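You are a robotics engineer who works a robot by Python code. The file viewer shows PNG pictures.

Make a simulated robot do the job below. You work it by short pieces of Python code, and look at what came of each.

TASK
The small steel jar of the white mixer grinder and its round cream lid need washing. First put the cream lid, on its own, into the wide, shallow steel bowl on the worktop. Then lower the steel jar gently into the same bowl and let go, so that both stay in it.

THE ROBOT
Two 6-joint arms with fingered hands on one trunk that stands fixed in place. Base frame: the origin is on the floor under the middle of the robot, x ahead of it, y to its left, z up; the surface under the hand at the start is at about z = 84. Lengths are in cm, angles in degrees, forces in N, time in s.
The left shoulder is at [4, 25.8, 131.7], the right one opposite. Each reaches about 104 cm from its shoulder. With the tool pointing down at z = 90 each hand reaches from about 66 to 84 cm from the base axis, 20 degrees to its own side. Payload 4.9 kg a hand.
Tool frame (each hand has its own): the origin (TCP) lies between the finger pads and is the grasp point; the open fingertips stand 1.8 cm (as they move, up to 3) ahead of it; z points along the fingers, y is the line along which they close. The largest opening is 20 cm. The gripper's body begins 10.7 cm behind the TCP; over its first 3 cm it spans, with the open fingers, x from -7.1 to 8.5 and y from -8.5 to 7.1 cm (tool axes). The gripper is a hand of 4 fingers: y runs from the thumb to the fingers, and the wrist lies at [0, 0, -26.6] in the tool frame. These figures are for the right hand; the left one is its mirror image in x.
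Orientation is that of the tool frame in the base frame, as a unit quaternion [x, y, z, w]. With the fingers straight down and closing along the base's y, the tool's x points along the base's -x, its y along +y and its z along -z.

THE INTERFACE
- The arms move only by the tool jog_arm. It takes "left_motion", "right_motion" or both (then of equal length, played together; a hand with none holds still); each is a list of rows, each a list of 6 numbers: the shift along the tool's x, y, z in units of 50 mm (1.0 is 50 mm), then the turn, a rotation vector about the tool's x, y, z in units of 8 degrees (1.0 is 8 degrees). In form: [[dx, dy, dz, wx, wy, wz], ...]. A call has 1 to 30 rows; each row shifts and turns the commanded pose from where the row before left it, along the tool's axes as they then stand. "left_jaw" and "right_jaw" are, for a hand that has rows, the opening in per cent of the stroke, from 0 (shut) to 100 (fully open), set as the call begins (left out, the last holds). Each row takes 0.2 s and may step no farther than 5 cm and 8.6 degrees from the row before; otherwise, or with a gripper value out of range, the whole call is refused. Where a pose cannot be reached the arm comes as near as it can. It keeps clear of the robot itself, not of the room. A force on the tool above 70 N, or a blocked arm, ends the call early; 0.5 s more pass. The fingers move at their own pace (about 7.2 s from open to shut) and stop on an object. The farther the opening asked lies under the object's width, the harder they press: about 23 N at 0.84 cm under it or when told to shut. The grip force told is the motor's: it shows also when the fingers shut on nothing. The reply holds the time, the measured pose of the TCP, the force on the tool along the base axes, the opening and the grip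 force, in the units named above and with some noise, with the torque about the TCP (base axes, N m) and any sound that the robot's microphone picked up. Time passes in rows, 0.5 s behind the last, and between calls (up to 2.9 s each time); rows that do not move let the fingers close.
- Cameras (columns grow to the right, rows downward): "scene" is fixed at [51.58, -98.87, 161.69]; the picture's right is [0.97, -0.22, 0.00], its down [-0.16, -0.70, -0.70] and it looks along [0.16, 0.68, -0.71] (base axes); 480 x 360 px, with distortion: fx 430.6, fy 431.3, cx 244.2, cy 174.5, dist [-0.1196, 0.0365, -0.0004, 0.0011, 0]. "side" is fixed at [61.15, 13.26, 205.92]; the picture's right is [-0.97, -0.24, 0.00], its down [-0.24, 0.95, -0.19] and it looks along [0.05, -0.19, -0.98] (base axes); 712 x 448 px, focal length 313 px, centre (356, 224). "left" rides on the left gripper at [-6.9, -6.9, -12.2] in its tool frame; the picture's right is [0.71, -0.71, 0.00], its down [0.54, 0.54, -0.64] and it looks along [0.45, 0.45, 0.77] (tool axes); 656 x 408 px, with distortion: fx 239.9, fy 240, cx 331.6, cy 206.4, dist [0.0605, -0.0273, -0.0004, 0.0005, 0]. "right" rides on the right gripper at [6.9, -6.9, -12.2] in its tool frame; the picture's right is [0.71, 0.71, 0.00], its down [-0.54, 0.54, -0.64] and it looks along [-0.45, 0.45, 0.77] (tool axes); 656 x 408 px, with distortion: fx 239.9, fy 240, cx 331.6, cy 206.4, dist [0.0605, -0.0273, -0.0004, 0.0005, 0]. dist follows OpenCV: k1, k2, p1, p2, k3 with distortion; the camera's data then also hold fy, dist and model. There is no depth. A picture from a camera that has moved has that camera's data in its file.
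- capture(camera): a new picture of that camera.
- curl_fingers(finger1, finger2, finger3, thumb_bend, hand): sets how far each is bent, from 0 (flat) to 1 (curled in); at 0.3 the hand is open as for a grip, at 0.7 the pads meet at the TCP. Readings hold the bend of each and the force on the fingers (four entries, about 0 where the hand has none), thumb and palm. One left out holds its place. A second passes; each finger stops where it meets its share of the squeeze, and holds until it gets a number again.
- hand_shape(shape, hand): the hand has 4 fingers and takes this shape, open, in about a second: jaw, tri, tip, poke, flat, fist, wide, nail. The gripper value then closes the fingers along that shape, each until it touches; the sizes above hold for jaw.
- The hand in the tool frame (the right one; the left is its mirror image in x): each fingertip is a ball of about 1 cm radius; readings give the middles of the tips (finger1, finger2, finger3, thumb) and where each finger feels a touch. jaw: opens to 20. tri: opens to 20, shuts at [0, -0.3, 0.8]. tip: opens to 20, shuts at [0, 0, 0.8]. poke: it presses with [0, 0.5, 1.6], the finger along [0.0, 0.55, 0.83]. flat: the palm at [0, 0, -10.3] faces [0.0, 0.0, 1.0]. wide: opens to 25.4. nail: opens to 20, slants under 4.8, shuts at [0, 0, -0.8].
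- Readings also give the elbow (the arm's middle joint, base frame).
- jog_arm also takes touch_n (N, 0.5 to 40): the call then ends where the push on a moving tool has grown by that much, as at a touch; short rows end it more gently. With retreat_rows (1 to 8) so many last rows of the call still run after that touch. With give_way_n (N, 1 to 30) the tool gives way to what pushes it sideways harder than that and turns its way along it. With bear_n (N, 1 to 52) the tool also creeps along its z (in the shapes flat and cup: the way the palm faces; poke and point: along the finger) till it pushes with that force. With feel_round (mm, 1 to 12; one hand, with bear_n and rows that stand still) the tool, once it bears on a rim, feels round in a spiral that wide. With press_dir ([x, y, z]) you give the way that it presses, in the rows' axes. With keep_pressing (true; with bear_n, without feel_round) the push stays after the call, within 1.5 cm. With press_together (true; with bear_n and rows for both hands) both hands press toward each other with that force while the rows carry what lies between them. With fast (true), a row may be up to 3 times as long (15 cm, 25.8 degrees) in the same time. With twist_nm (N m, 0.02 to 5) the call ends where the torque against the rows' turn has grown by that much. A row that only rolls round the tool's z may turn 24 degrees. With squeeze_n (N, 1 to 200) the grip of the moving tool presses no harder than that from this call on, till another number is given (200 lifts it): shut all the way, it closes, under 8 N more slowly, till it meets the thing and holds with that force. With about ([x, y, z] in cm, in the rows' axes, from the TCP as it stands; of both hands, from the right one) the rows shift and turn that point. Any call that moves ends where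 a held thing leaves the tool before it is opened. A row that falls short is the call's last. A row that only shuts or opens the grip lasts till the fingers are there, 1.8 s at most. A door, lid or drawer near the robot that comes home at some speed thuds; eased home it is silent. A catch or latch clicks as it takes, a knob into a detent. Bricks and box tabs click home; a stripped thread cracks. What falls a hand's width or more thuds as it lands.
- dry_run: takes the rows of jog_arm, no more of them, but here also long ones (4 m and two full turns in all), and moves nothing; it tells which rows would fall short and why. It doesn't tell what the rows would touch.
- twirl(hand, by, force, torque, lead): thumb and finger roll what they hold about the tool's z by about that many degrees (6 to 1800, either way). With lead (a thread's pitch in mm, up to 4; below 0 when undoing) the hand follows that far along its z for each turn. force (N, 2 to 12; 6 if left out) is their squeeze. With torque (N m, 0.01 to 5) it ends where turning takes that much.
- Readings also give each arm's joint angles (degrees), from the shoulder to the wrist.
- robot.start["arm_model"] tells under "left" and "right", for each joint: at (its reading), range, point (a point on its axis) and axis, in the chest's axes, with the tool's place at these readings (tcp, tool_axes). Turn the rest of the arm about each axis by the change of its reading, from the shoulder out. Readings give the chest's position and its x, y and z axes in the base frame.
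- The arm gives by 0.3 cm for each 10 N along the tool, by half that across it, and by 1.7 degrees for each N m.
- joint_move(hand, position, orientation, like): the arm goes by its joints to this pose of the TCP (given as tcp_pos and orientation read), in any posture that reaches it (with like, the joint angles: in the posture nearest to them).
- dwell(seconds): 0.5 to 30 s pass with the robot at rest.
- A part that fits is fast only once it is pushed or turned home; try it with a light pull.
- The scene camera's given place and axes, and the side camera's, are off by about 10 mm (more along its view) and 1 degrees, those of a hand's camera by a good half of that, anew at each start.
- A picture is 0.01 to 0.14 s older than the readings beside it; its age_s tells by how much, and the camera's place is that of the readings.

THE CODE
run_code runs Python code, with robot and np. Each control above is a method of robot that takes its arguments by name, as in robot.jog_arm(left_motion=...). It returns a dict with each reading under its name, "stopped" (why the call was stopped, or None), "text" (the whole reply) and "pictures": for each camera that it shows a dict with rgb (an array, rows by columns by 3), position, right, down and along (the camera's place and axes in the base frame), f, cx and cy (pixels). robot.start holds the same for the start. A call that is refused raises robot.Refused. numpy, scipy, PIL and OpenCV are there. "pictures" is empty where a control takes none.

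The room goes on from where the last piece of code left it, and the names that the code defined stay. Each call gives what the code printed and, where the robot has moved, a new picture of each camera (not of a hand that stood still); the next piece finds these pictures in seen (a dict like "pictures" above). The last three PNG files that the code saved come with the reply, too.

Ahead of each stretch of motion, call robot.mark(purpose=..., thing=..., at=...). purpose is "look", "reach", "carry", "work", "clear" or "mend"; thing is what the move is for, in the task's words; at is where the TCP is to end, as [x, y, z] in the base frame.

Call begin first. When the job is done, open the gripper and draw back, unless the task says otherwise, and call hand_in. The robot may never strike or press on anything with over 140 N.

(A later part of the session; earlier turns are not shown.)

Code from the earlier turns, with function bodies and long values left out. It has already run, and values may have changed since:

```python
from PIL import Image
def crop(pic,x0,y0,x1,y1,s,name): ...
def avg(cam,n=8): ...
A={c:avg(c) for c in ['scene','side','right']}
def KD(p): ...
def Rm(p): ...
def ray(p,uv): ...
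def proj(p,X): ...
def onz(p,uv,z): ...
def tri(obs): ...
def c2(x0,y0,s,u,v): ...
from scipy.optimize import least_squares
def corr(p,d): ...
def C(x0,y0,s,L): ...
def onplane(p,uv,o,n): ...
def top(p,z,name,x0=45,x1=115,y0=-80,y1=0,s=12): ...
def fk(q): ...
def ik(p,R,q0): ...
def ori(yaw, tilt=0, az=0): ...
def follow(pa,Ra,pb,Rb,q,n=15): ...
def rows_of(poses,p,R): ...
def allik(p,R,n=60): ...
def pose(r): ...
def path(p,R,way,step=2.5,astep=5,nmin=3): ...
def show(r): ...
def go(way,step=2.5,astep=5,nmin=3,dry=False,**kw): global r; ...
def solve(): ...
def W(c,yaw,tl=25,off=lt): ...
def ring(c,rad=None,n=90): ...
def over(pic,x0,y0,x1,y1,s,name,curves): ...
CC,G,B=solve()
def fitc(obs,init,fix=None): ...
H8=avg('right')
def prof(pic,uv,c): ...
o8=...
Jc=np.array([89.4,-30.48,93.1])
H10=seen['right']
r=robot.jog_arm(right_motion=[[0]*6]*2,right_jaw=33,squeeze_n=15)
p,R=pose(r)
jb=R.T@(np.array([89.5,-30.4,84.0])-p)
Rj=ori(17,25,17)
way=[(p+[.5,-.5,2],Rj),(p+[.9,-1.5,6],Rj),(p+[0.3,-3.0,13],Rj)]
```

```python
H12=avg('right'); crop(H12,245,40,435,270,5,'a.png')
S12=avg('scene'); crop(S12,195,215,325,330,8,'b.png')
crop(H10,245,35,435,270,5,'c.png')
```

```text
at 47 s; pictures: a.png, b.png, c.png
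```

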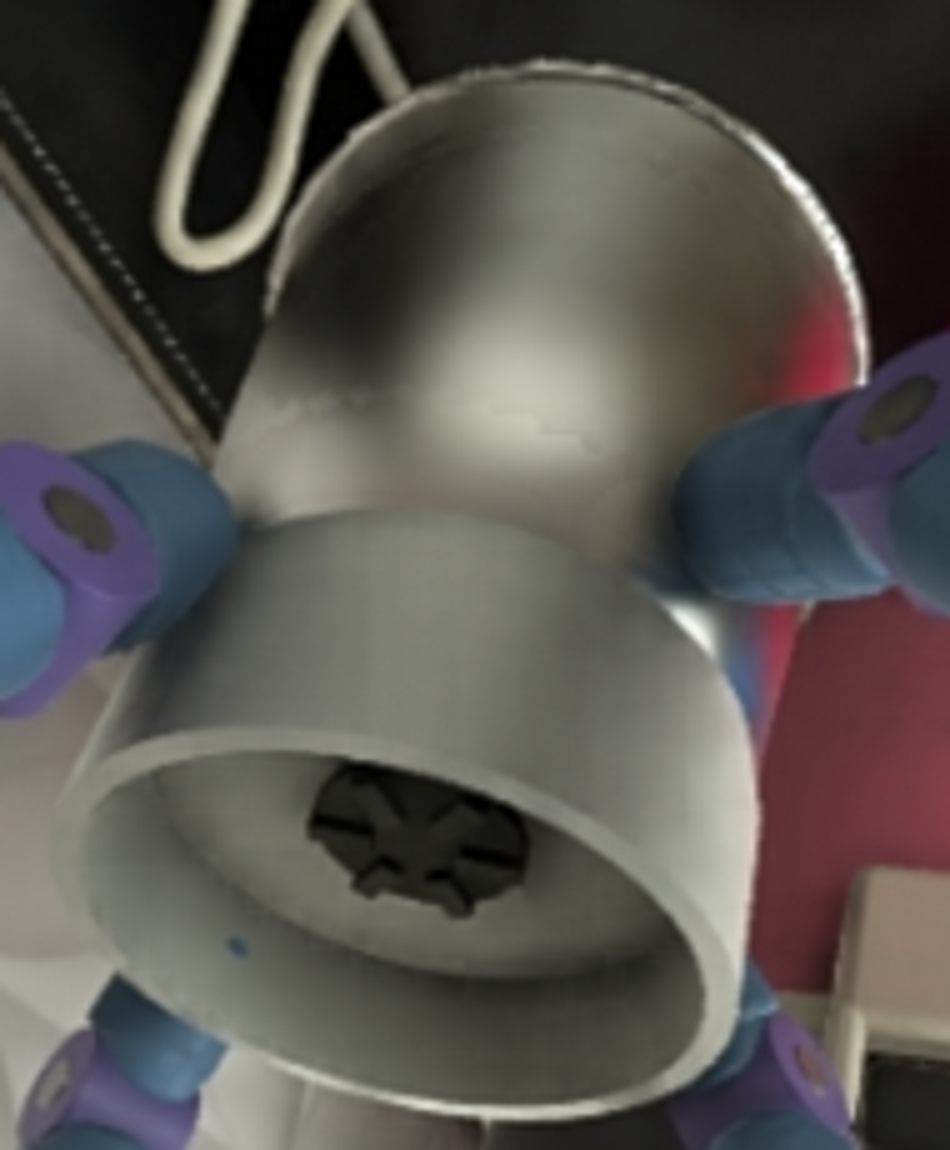

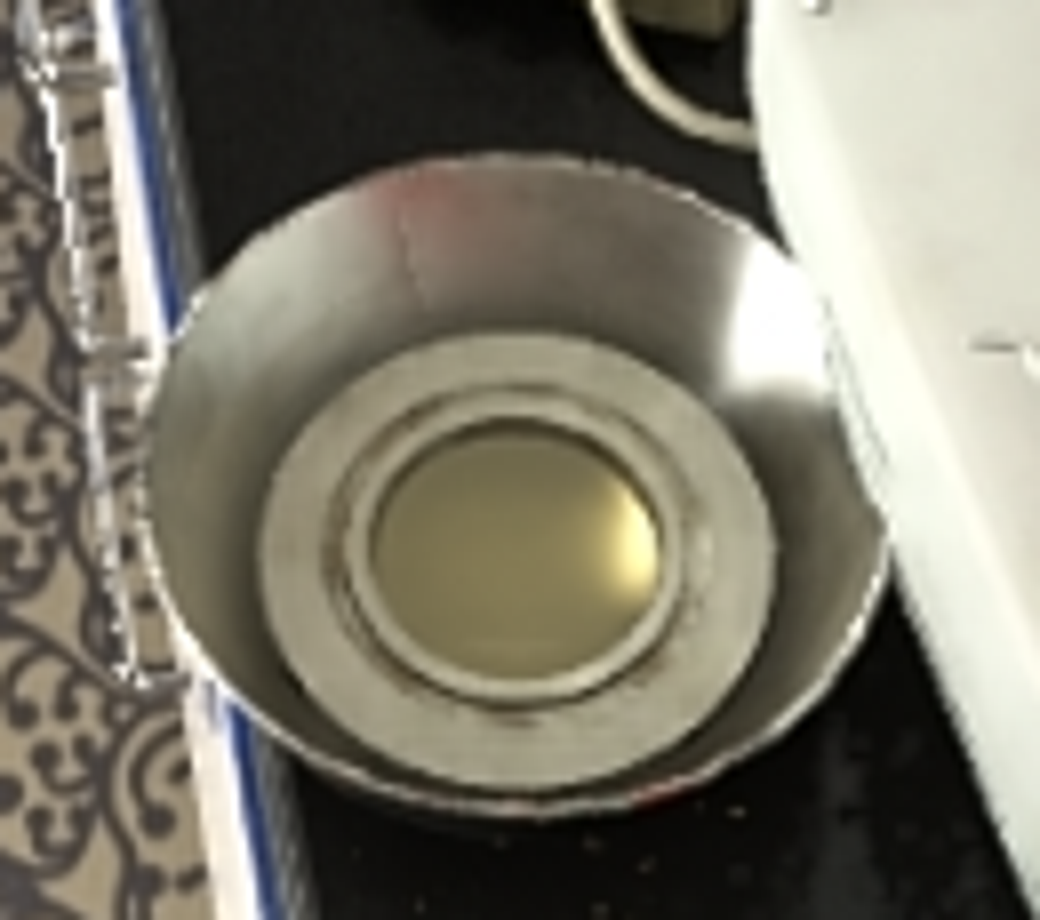

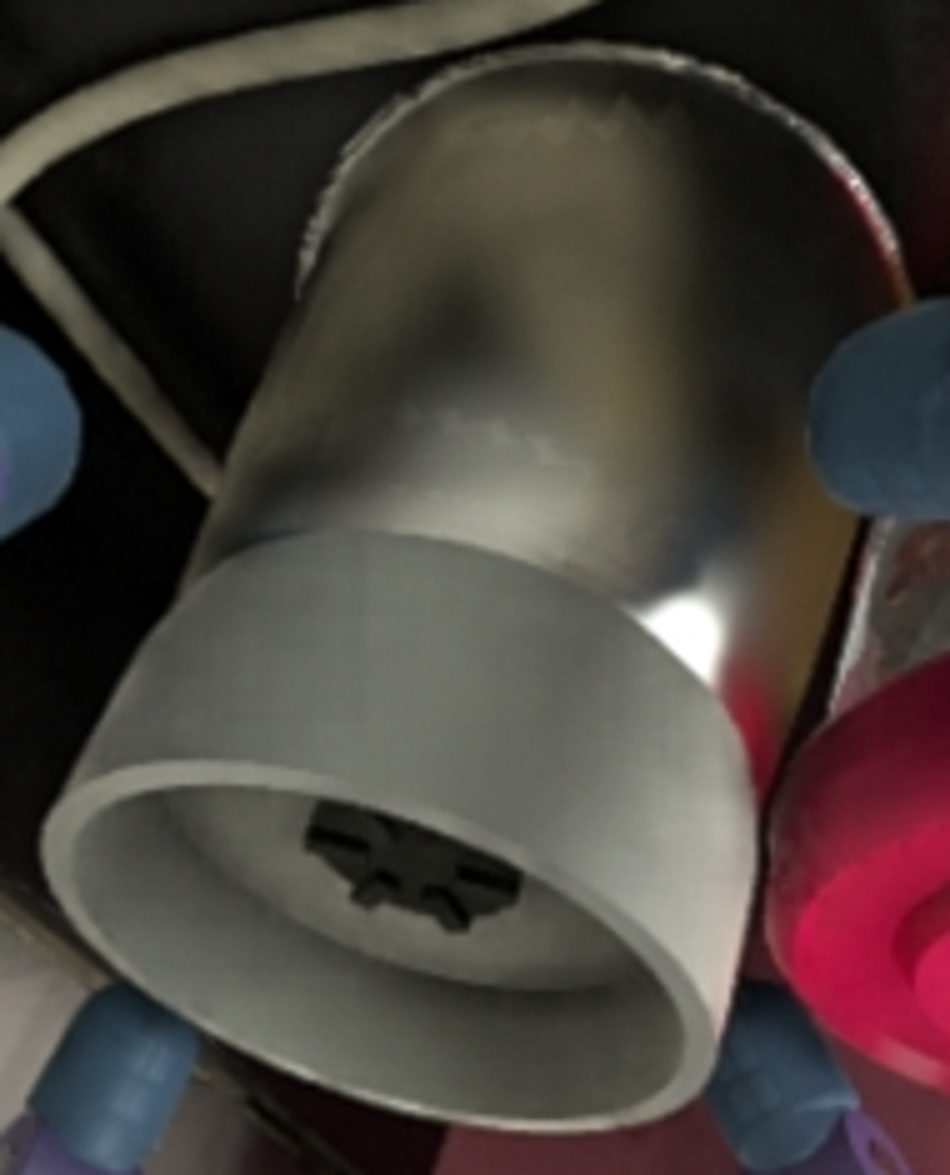

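```python
def fitaxis(obs,c0):
    # obs: (pic, uv, height along axis, radius)
    def f(x):
        n=np.array([x[3],x[4],1.]);n/=np.linalg.norm(n);out=[]
        for pic,uv,hh,rad in obs:
            c=x[:3]+n*hh; d=ray(pic,uv); Wp=pic['position']+d*(((c-pic['position'])@n)/(d@n))[:,None]
            e=Wp-c; L=np.linalg.norm(e,axis=1)
            out.append(np.linalg.norm(proj(pic,c+e/L[:,None]*rad)-uv,axis=1)*np.sign(L-rad))
        return np.concatenate(out)
    s=least_squares(f,np.r_[c0,0,0]);n=np.array([s.x[3],s.x[4],1.]);n/=np.linalg.norm(n)
    return s.x[:3],n,float(np.sqrt(np.mean(s.fun**2)))
h10=corr(H10,CC['right']);h12=corr(H12,CC['right'])
print(fitaxis([(h10,C(245,35,5,[(40,845),(90,780),(220,760),(400,795),(560,865),(670,950),(718,1045),(670,1112),(560,1134),(400,1110),(240,1050),(100,950)]),12.3,4.42),
 (h10,C(245,35,5,[(297,280),(340,165),(440,75),(580,42),(700,62),(810,125),(885,220),(908,290)]),0,5.45)],[89.4,-30.5,84]))
p,R=pose(r)
c,n,e=fitaxis([(h12,C(245,40,5,[(52,845),(100,765),(260,729),(420,747),(580,810),(690,895),(740,1000),(690,1088),(540,1121),(380,1102),(240,1050),(110,960)]),12.3,4.42),
 (h12,C(245,40,5,[(266,300),(300,200),(400,105),(550,60),(680,85),(790,165),(850,260),(870,360)]),0,5.45)],p+R@jb)
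print(c,n,e); jb=R.T@(c-p); jn=R.T@n; print(jb,jn,np.degrees(np.arcsin(jn[:2])))
h8=corr(H8,CC['right']); s12=corr(S12,CC['scene'])
Lb,Ln,e=fitaxis([(h8,C(210,0,4,[(301,420),(330,295),(430,210),(580,180),(720,210),(840,300),(912,440),(895,575),(790,680),(640,720),(480,680),(370,600),(318,510)]),0,6.42),
 (h8,C(210,0,4,[(394,480),(440,375),(570,325),(700,362),(780,460),(780,580),(700,655),(610,673),(480,625),(415,555)]),.25,4.2),
 (s12,C(195,215,8,[(258,560),(300,432),(400,355),(520,332),(650,362),(745,450),(777,555),(740,680),(640,765),(520,790),(390,762),(295,680)]),0,6.42)],[62.8,-56.7,86.8])
print(Lb,Ln,e)
print(fitc([(s12,C(195,215,8,[(143,470),(170,335),(260,228),(380,172),(510,155),(640,175),(740,225),(885,555),(820,682),(700,775),(520,813),(370,785),(240,703),(165,595)]))],G['bowl'],[2]))
```

```text
(array([ 89.58792801, -30.37367459,  83.9756178 ]), array([-0.01011316, -0.00109683,  0.99994826]), 0.2664145710433267)
[ 90.7788747  -32.99174029  96.99820578] [-0.10764166 -0.02514187  0.9938718 ] 0.4490994670475481
[2.77015711 0.09220982 9.51919113] [-0.32391356  0.00713889 -0.94605975] [-18.89976638   0.40903165]
[ 62.82383309 -56.59024518  86.70998544] [-0.01450062 -0.01790081  0.99973461] 0.7235169448004475
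(array([ 62.76, -56.57,  91.18,   9.  ]), 0.34)
at 47 s; pictures: none, as the robot has not moved
```

```python
way=[W([78,-37,100.5],22,22,off=jb),W([65,-47,100.5],33,19,off=jb),W([62.7,-56.6,94.5],40,19,off=jb)]
go(way,step=2.2,dry=True)
go(way,step=2.2)
p,R=pose(r); print(p+R@jb,R@jn)
H13=avg('right'); h=corr(H13,CC['right'])
over(h,230,0,490,270,4,'a.png',[ring(np.r_[p+R@jb,5.45]),ring(np.r_[p+R@(jb+12.3*jn),4.42]),ring([62.76,-56.57,91.18,9.]),ring(np.r_[Lb,6.42])])
```

```text
26 every row is in reach
right fingertips at the last pose, as now bent (base frame): [[58.8, -60.2, 101.7], [59.5, -53.2, 103.6], [66.5, -53.8, 105.3], [65.8, -60.7, 103.5]]
time: 52.9
right_tcp_pos: [62.48, -57.2, 104.23]
right_orientation: [-0.34, 0.925, 0.058, 0.158]
right_contact_force: [-0.4, 0.4, -3.0]
right_ft_torque: [0.04, 0.01, 0.0]
right_grip_width: 8.27
right_gripper_force: 15.1
right_shape: jaw
right_bend: [0.53, 0.54, 0.53, 0.54]
right_finger forces: [10.8, 13.7, 11.7, 0.1, 11.6, 0.0]
right_fingertips: [[5.33, -0.02, 0.8], [0.05, 4.83, 0.6], [-5.25, -0.1, 0.8], [-0.05, -4.82, 0.83]]
right_touch: [[4.63, 0.01, 1.08], [0.02, 4.35, 0.69], [-4.64, 0.08, 0.52], [-0.11, -4.2, 0.87]]
right_joint angles: [33.7, 50.4, 0.0, 79.0, 107.3, -129.4, -88.0]
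right_elbow: [20.11, -54.41, 113.69]
right joints allow a turn about the tool's z of: [260.0, -80.0]
[ 62.83734228 -56.77708793  94.33097354] [-1.11392489e-02  8.52662037e-05  9.99937953e-01]
at 53 s; pictures: scene, right, side, a.png
```

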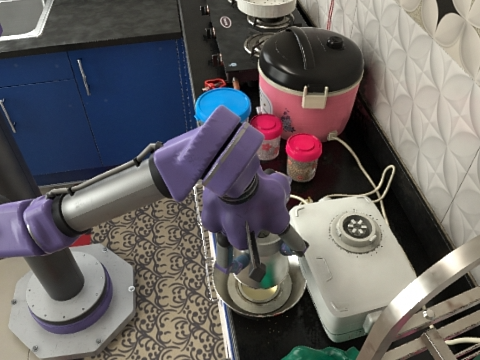

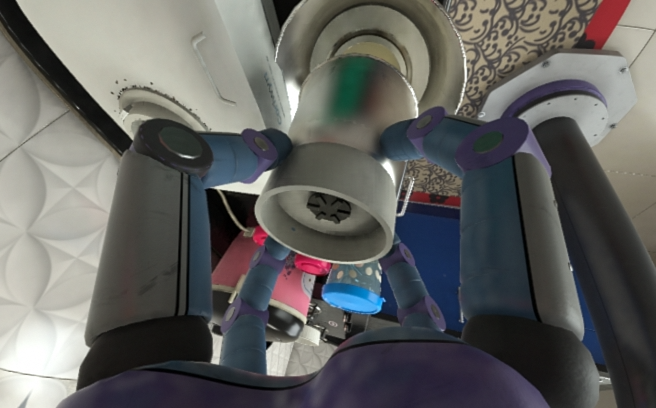

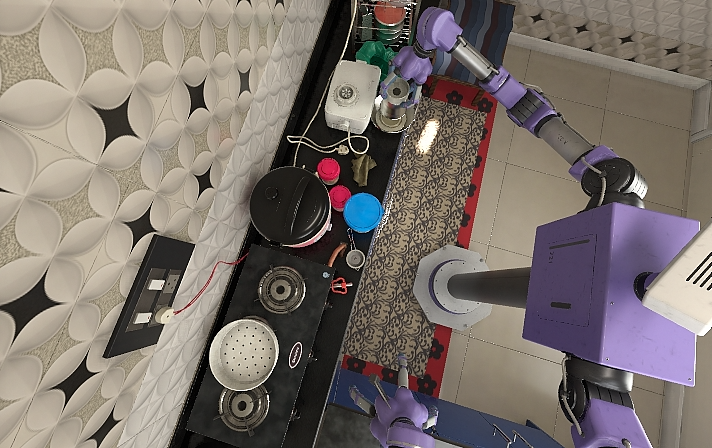

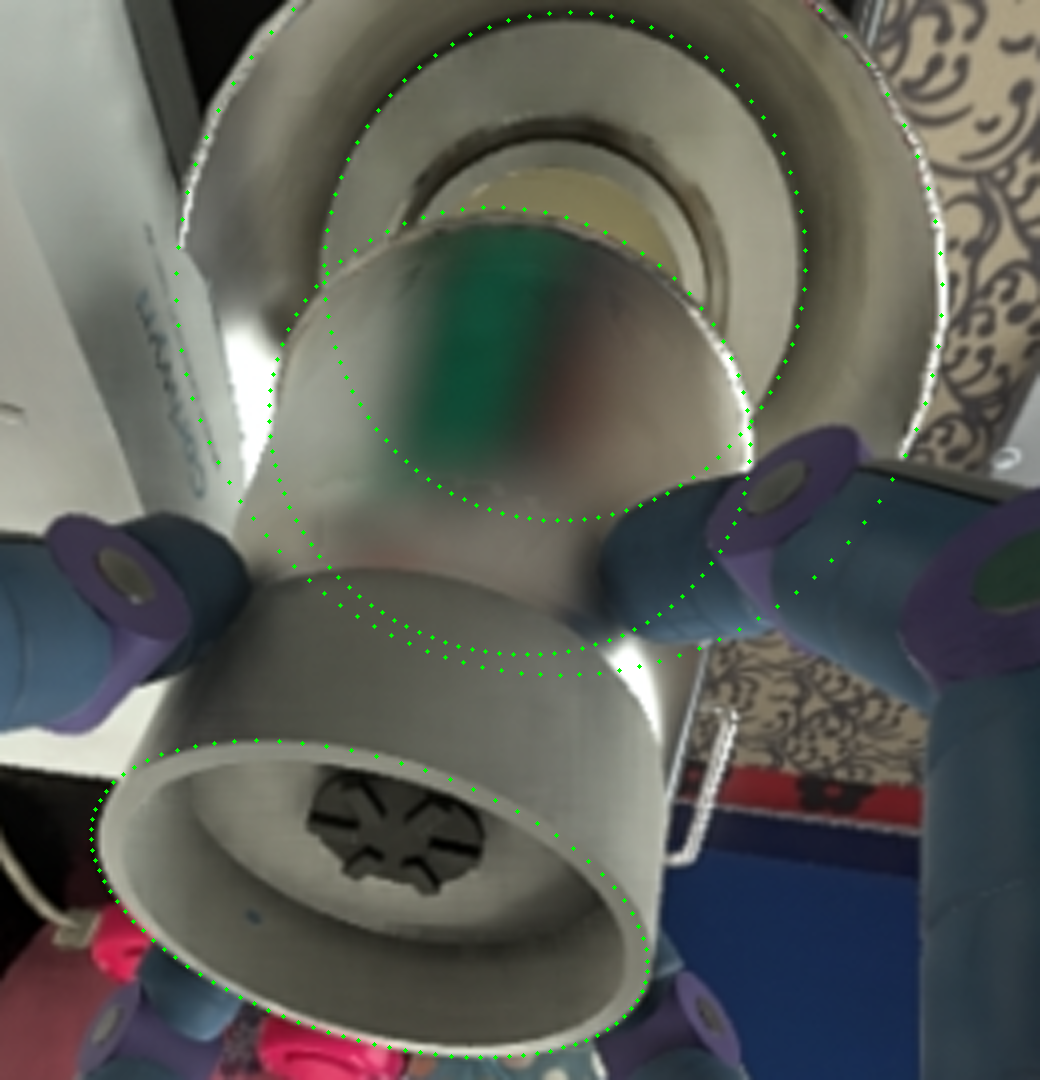

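```python
p,R=pose(r); c0=p+R@jb
zs=np.r_[np.arange(c0[2]-.48,87.9,-.48),87.7,87.4,np.arange(87.2,85.9,-.15)]
ps=[]
for z in zs:
    a=min(1,(c0[2]-z)/4); xy=c0[:2]*(1-a)+np.array([62.72,-56.62])*a
    ps.append(W([xy[0],xy[1],z],40,18.5,off=jb))
print(len(ps))
r=robot.jog_arm(right_motion=rows_of(ps,p,R),touch_n=2.8); show(r)
p,R=pose(r); print(p+R@jb,R@jn)
H14=avg('right'); crop(H14,220,0,490,270,4,'a.png')
```

```text
24
time: 57.5
right_tcp_pos: [62.5, -56.82, 96.76]
right_orientation: [-0.336, 0.928, 0.056, 0.152]
right_contact_force: [-1.2, -0.5, -1.6]
right_ft_torque: [-0.01, -0.02, -0.02]
right_grip_width: 8.24
right_gripper_force: 15.1
right_shape: jaw
right_bend: [0.53, 0.54, 0.53, 0.54]
right_finger forces: [10.3, 14.5, 12.1, 0.1, 12.3, 0.0]
right_fingertips: [[5.33, -0.02, 0.8], [0.05, 4.83, 0.6], [-5.17, 0.14, 0.82], [0.0, -4.79, 0.76]]
right_touch: [[4.71, 0.13, 1.15], [0.07, 4.26, 0.63], [-4.49, 0.13, 0.67], [-0.05, -4.2, 0.69]]
right_joint angles: [27.9, 48.0, 0.0, 77.4, 98.8, -119.1, -96.0]
right_elbow: [18.53, -53.53, 111.07]
right joints allow a turn about the tool's z of: [260.0, -70.0]
stopped in row 21 (right hand): the force on the tool changed by as much as was asked; the commanded pose now lies on the row's line, as far along as the tool got
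[ 62.75053755 -56.46791215  86.85492362] [4.65656377e-05 7.00163560e-03 9.99975487e-01]
at 58 s; pictures: scene, right, side, a.png
```

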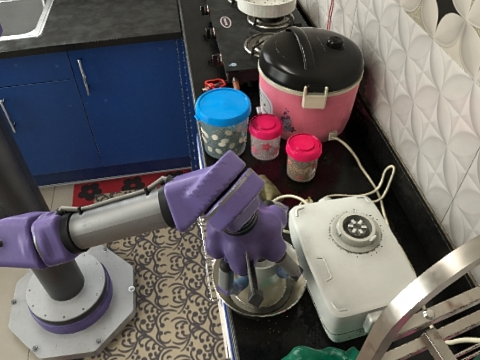

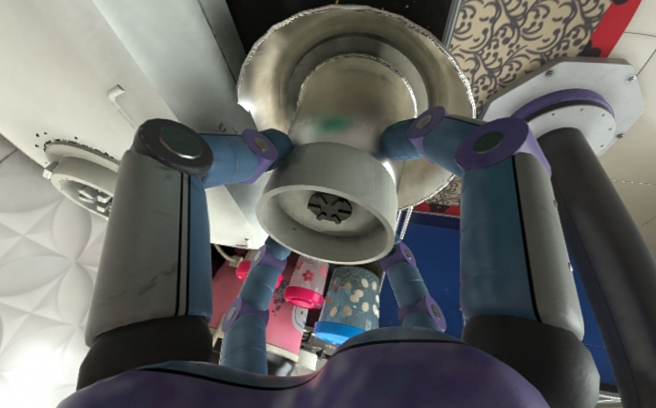

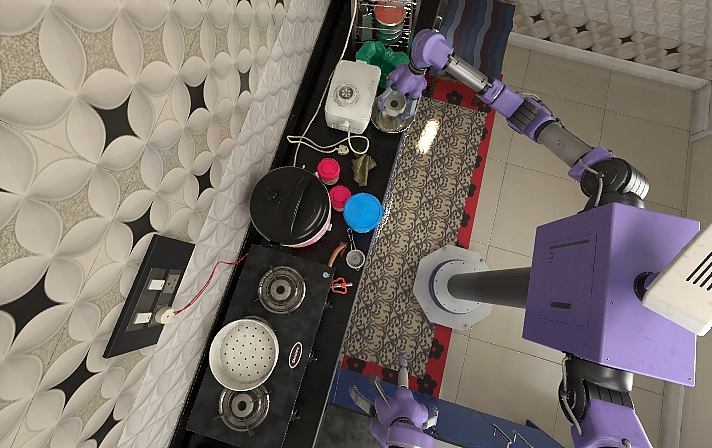

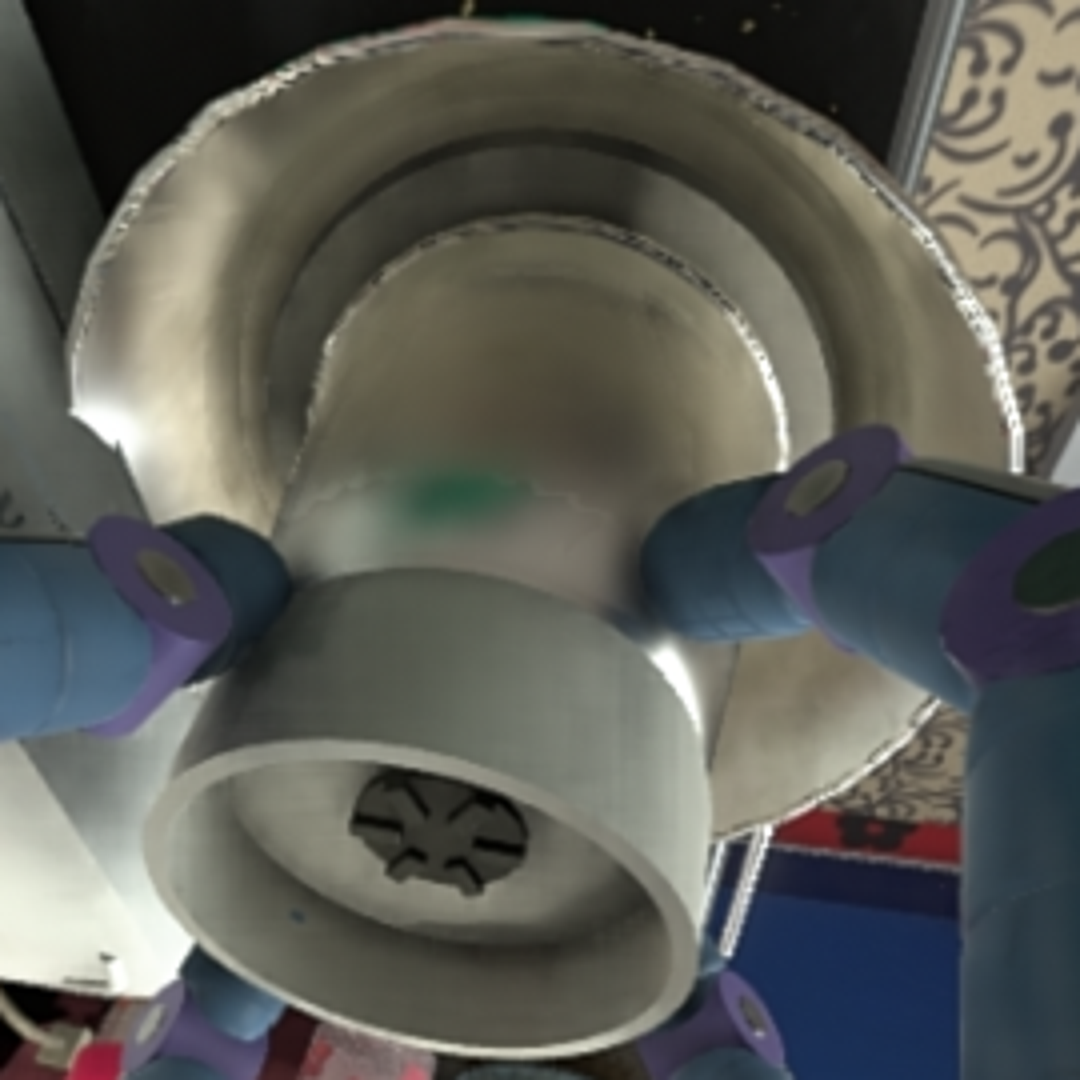

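```python
p,R=pose(r); pe=p+np.array([-5,-2,17.])
robot.mark(purpose='clear',thing='steel jar',at=pe.tolist())
r=robot.jog_arm(right_motion=[[0]*6]*2,right_jaw=62); show(r)
```

```text
time: 59.3
right_tcp_pos: [62.5, -56.82, 96.76]
right_orientation: [-0.336, 0.928, 0.056, 0.152]
right_contact_force: [0.3, 0.0, 0.0]
right_mean force: [-0.15, -0.21, -0.23]
right_ft_torque: [0.01, -0.01, -0.02]
right_grip_width: 12.31
right_gripper_force: 0.0
right_shape: jaw
right_bend: [0.45, 0.46, 0.45, 0.45]
right_finger forces: [0.1, 0.0, 0.0, 0.1, 0.1, 0.0]
right_fingertips: [[7.23, 0.03, 0.79], [0.01, 7.08, 0.86], [-7.1, 0.0, 0.76], [-0.04, -7.11, 0.78]]
right_joint angles: [27.8, 48.0, 0.0, 77.4, 98.7, -119.1, -96.1]
right_elbow: [18.53, -53.53, 111.07]
right joints allow a turn about the tool's z of: [260.0, -70.0]
at 59 s; pictures: scene, right, side
```

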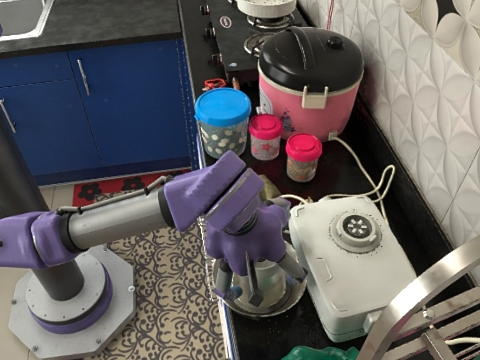

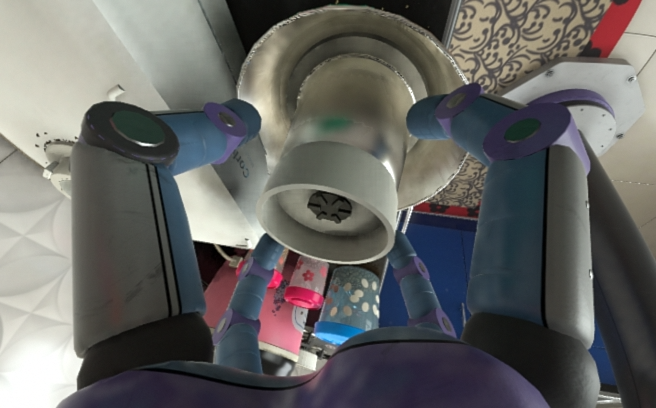

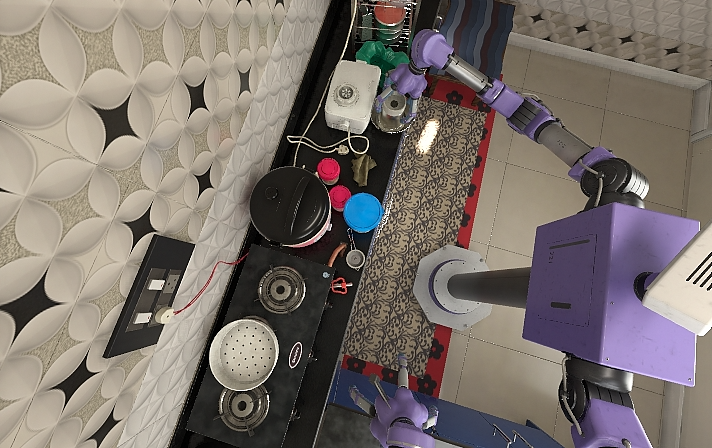

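```python
p,R=pose(r)
way=[(p+[-0.6,-0.3,6],R),(pe,R)]
go(way,step=2.2,dry=True)
go(way,step=2.2)
S15=avg('scene');D15=avg('side');H15=avg('right')
Image.fromarray(np.hstack([A['side']['rgb'][20:260,235:435],D15['rgb'][20:260,235:435]])).resize((1600,960),Image.BICUBIC).save('a.png')
crop(S15,185,170,345,340,6,'b.png')
```

```text
12 every row is in reach
right fingertips at the last pose, as now bent (base frame): [[52.5, -63.1, 110.7], [53.2, -53.2, 113.0], [62.9, -54.4, 115.3], [62.3, -64.1, 113.0]]
time: 62.2
right_tcp_pos: [57.53, -58.97, 113.87]
right_orientation: [-0.336, 0.928, 0.055, 0.153]
right_contact_force: [-0.3, 0.2, 0.8]
right_ft_torque: [-0.01, 0.01, 0.03]
right_grip_width: 12.31
right_gripper_force: 0.1
right_shape: jaw
right_bend: [0.45, 0.45, 0.45, 0.45]
right_finger forces: [0.0, 0.0, 0.0, 0.0, 0.0, 0.0]
right_fingertips: [[7.23, 0.03, 0.79], [0.01, 7.08, 0.86], [-7.1, 0.0, 0.76], [-0.04, -7.11, 0.78]]
right_joint angles: [34.9, 61.5, 0.0, 85.3, 126.0, -139.3, -75.3]
right_elbow: [16.99, -58.58, 118.91]
right joints allow a turn about the tool's z of: [240.0, -90.0]
at 62 s; pictures: scene, right, side, a.png, b.png
```

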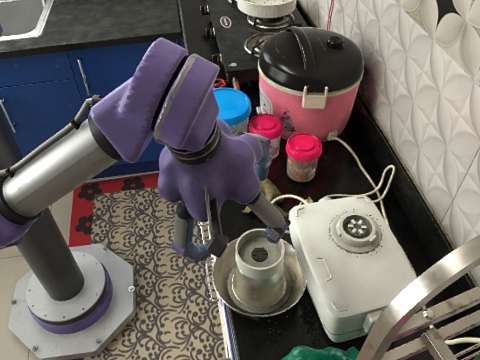

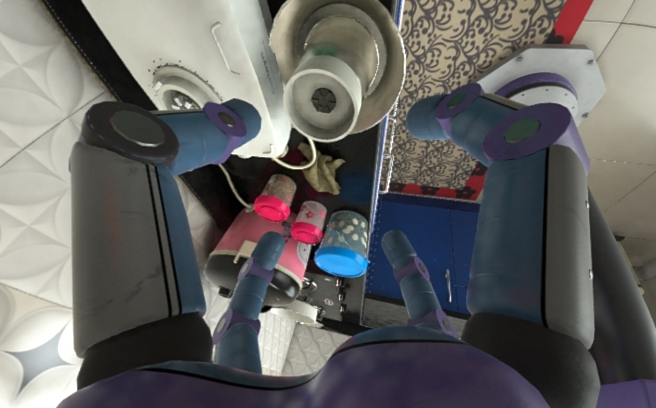

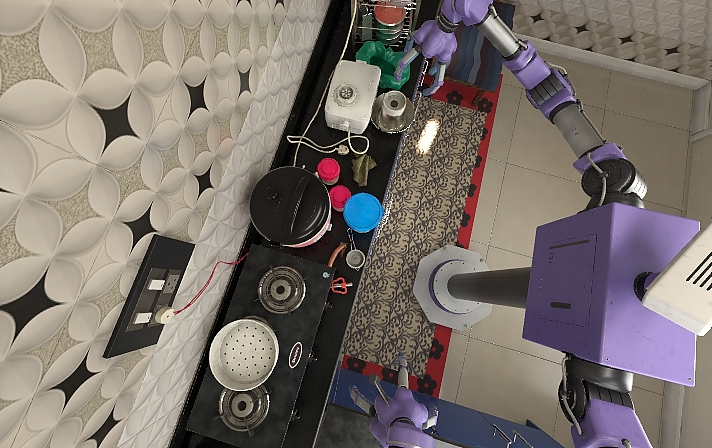

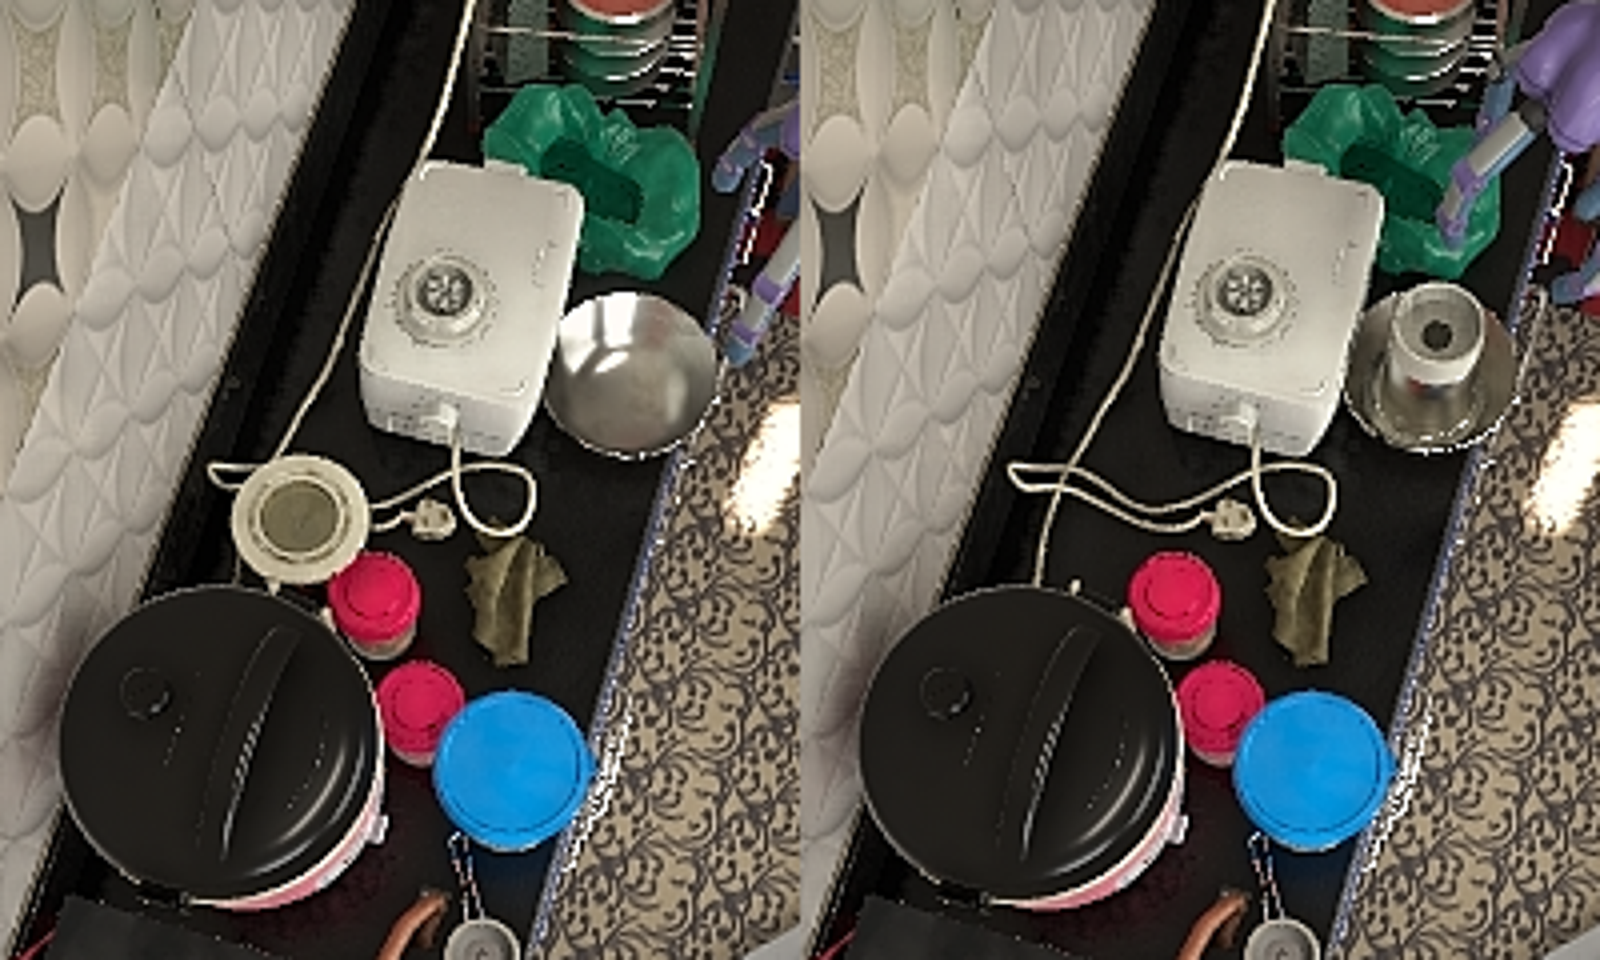

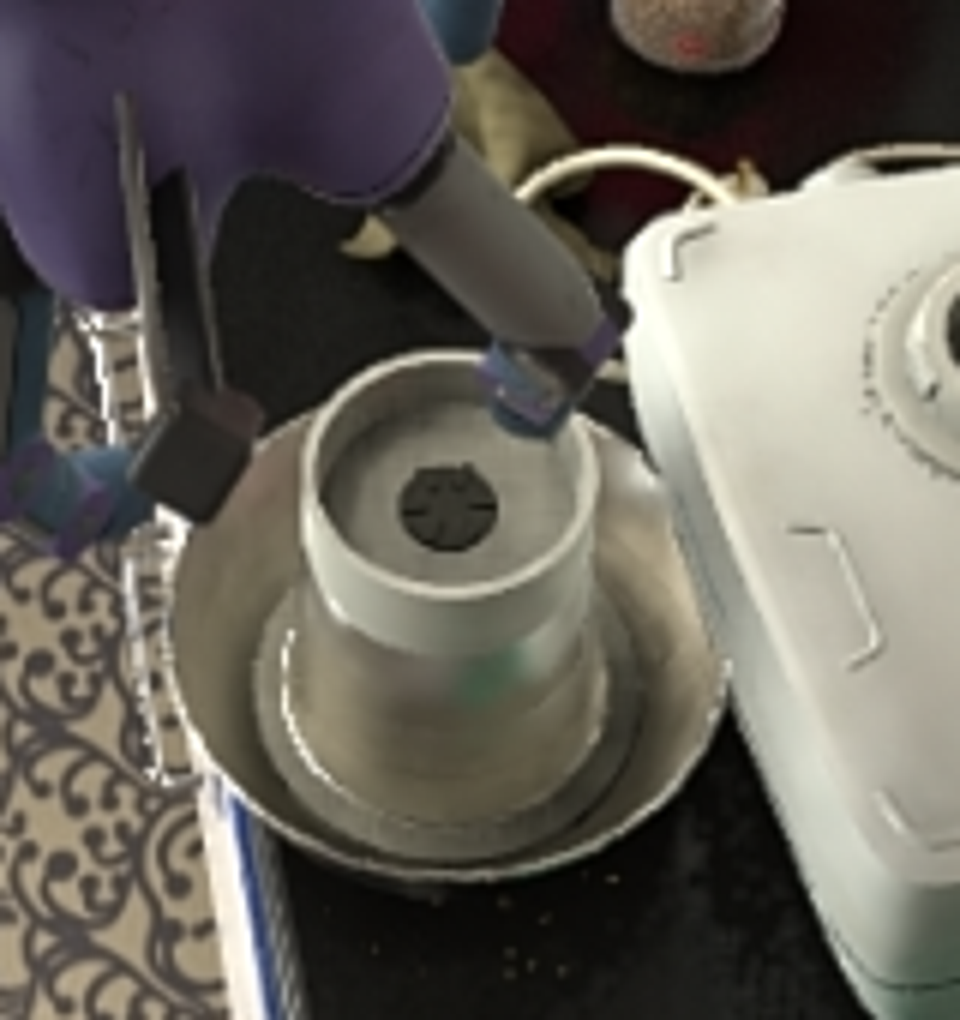

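Request:
hand_in()

```text
Handed in.
```

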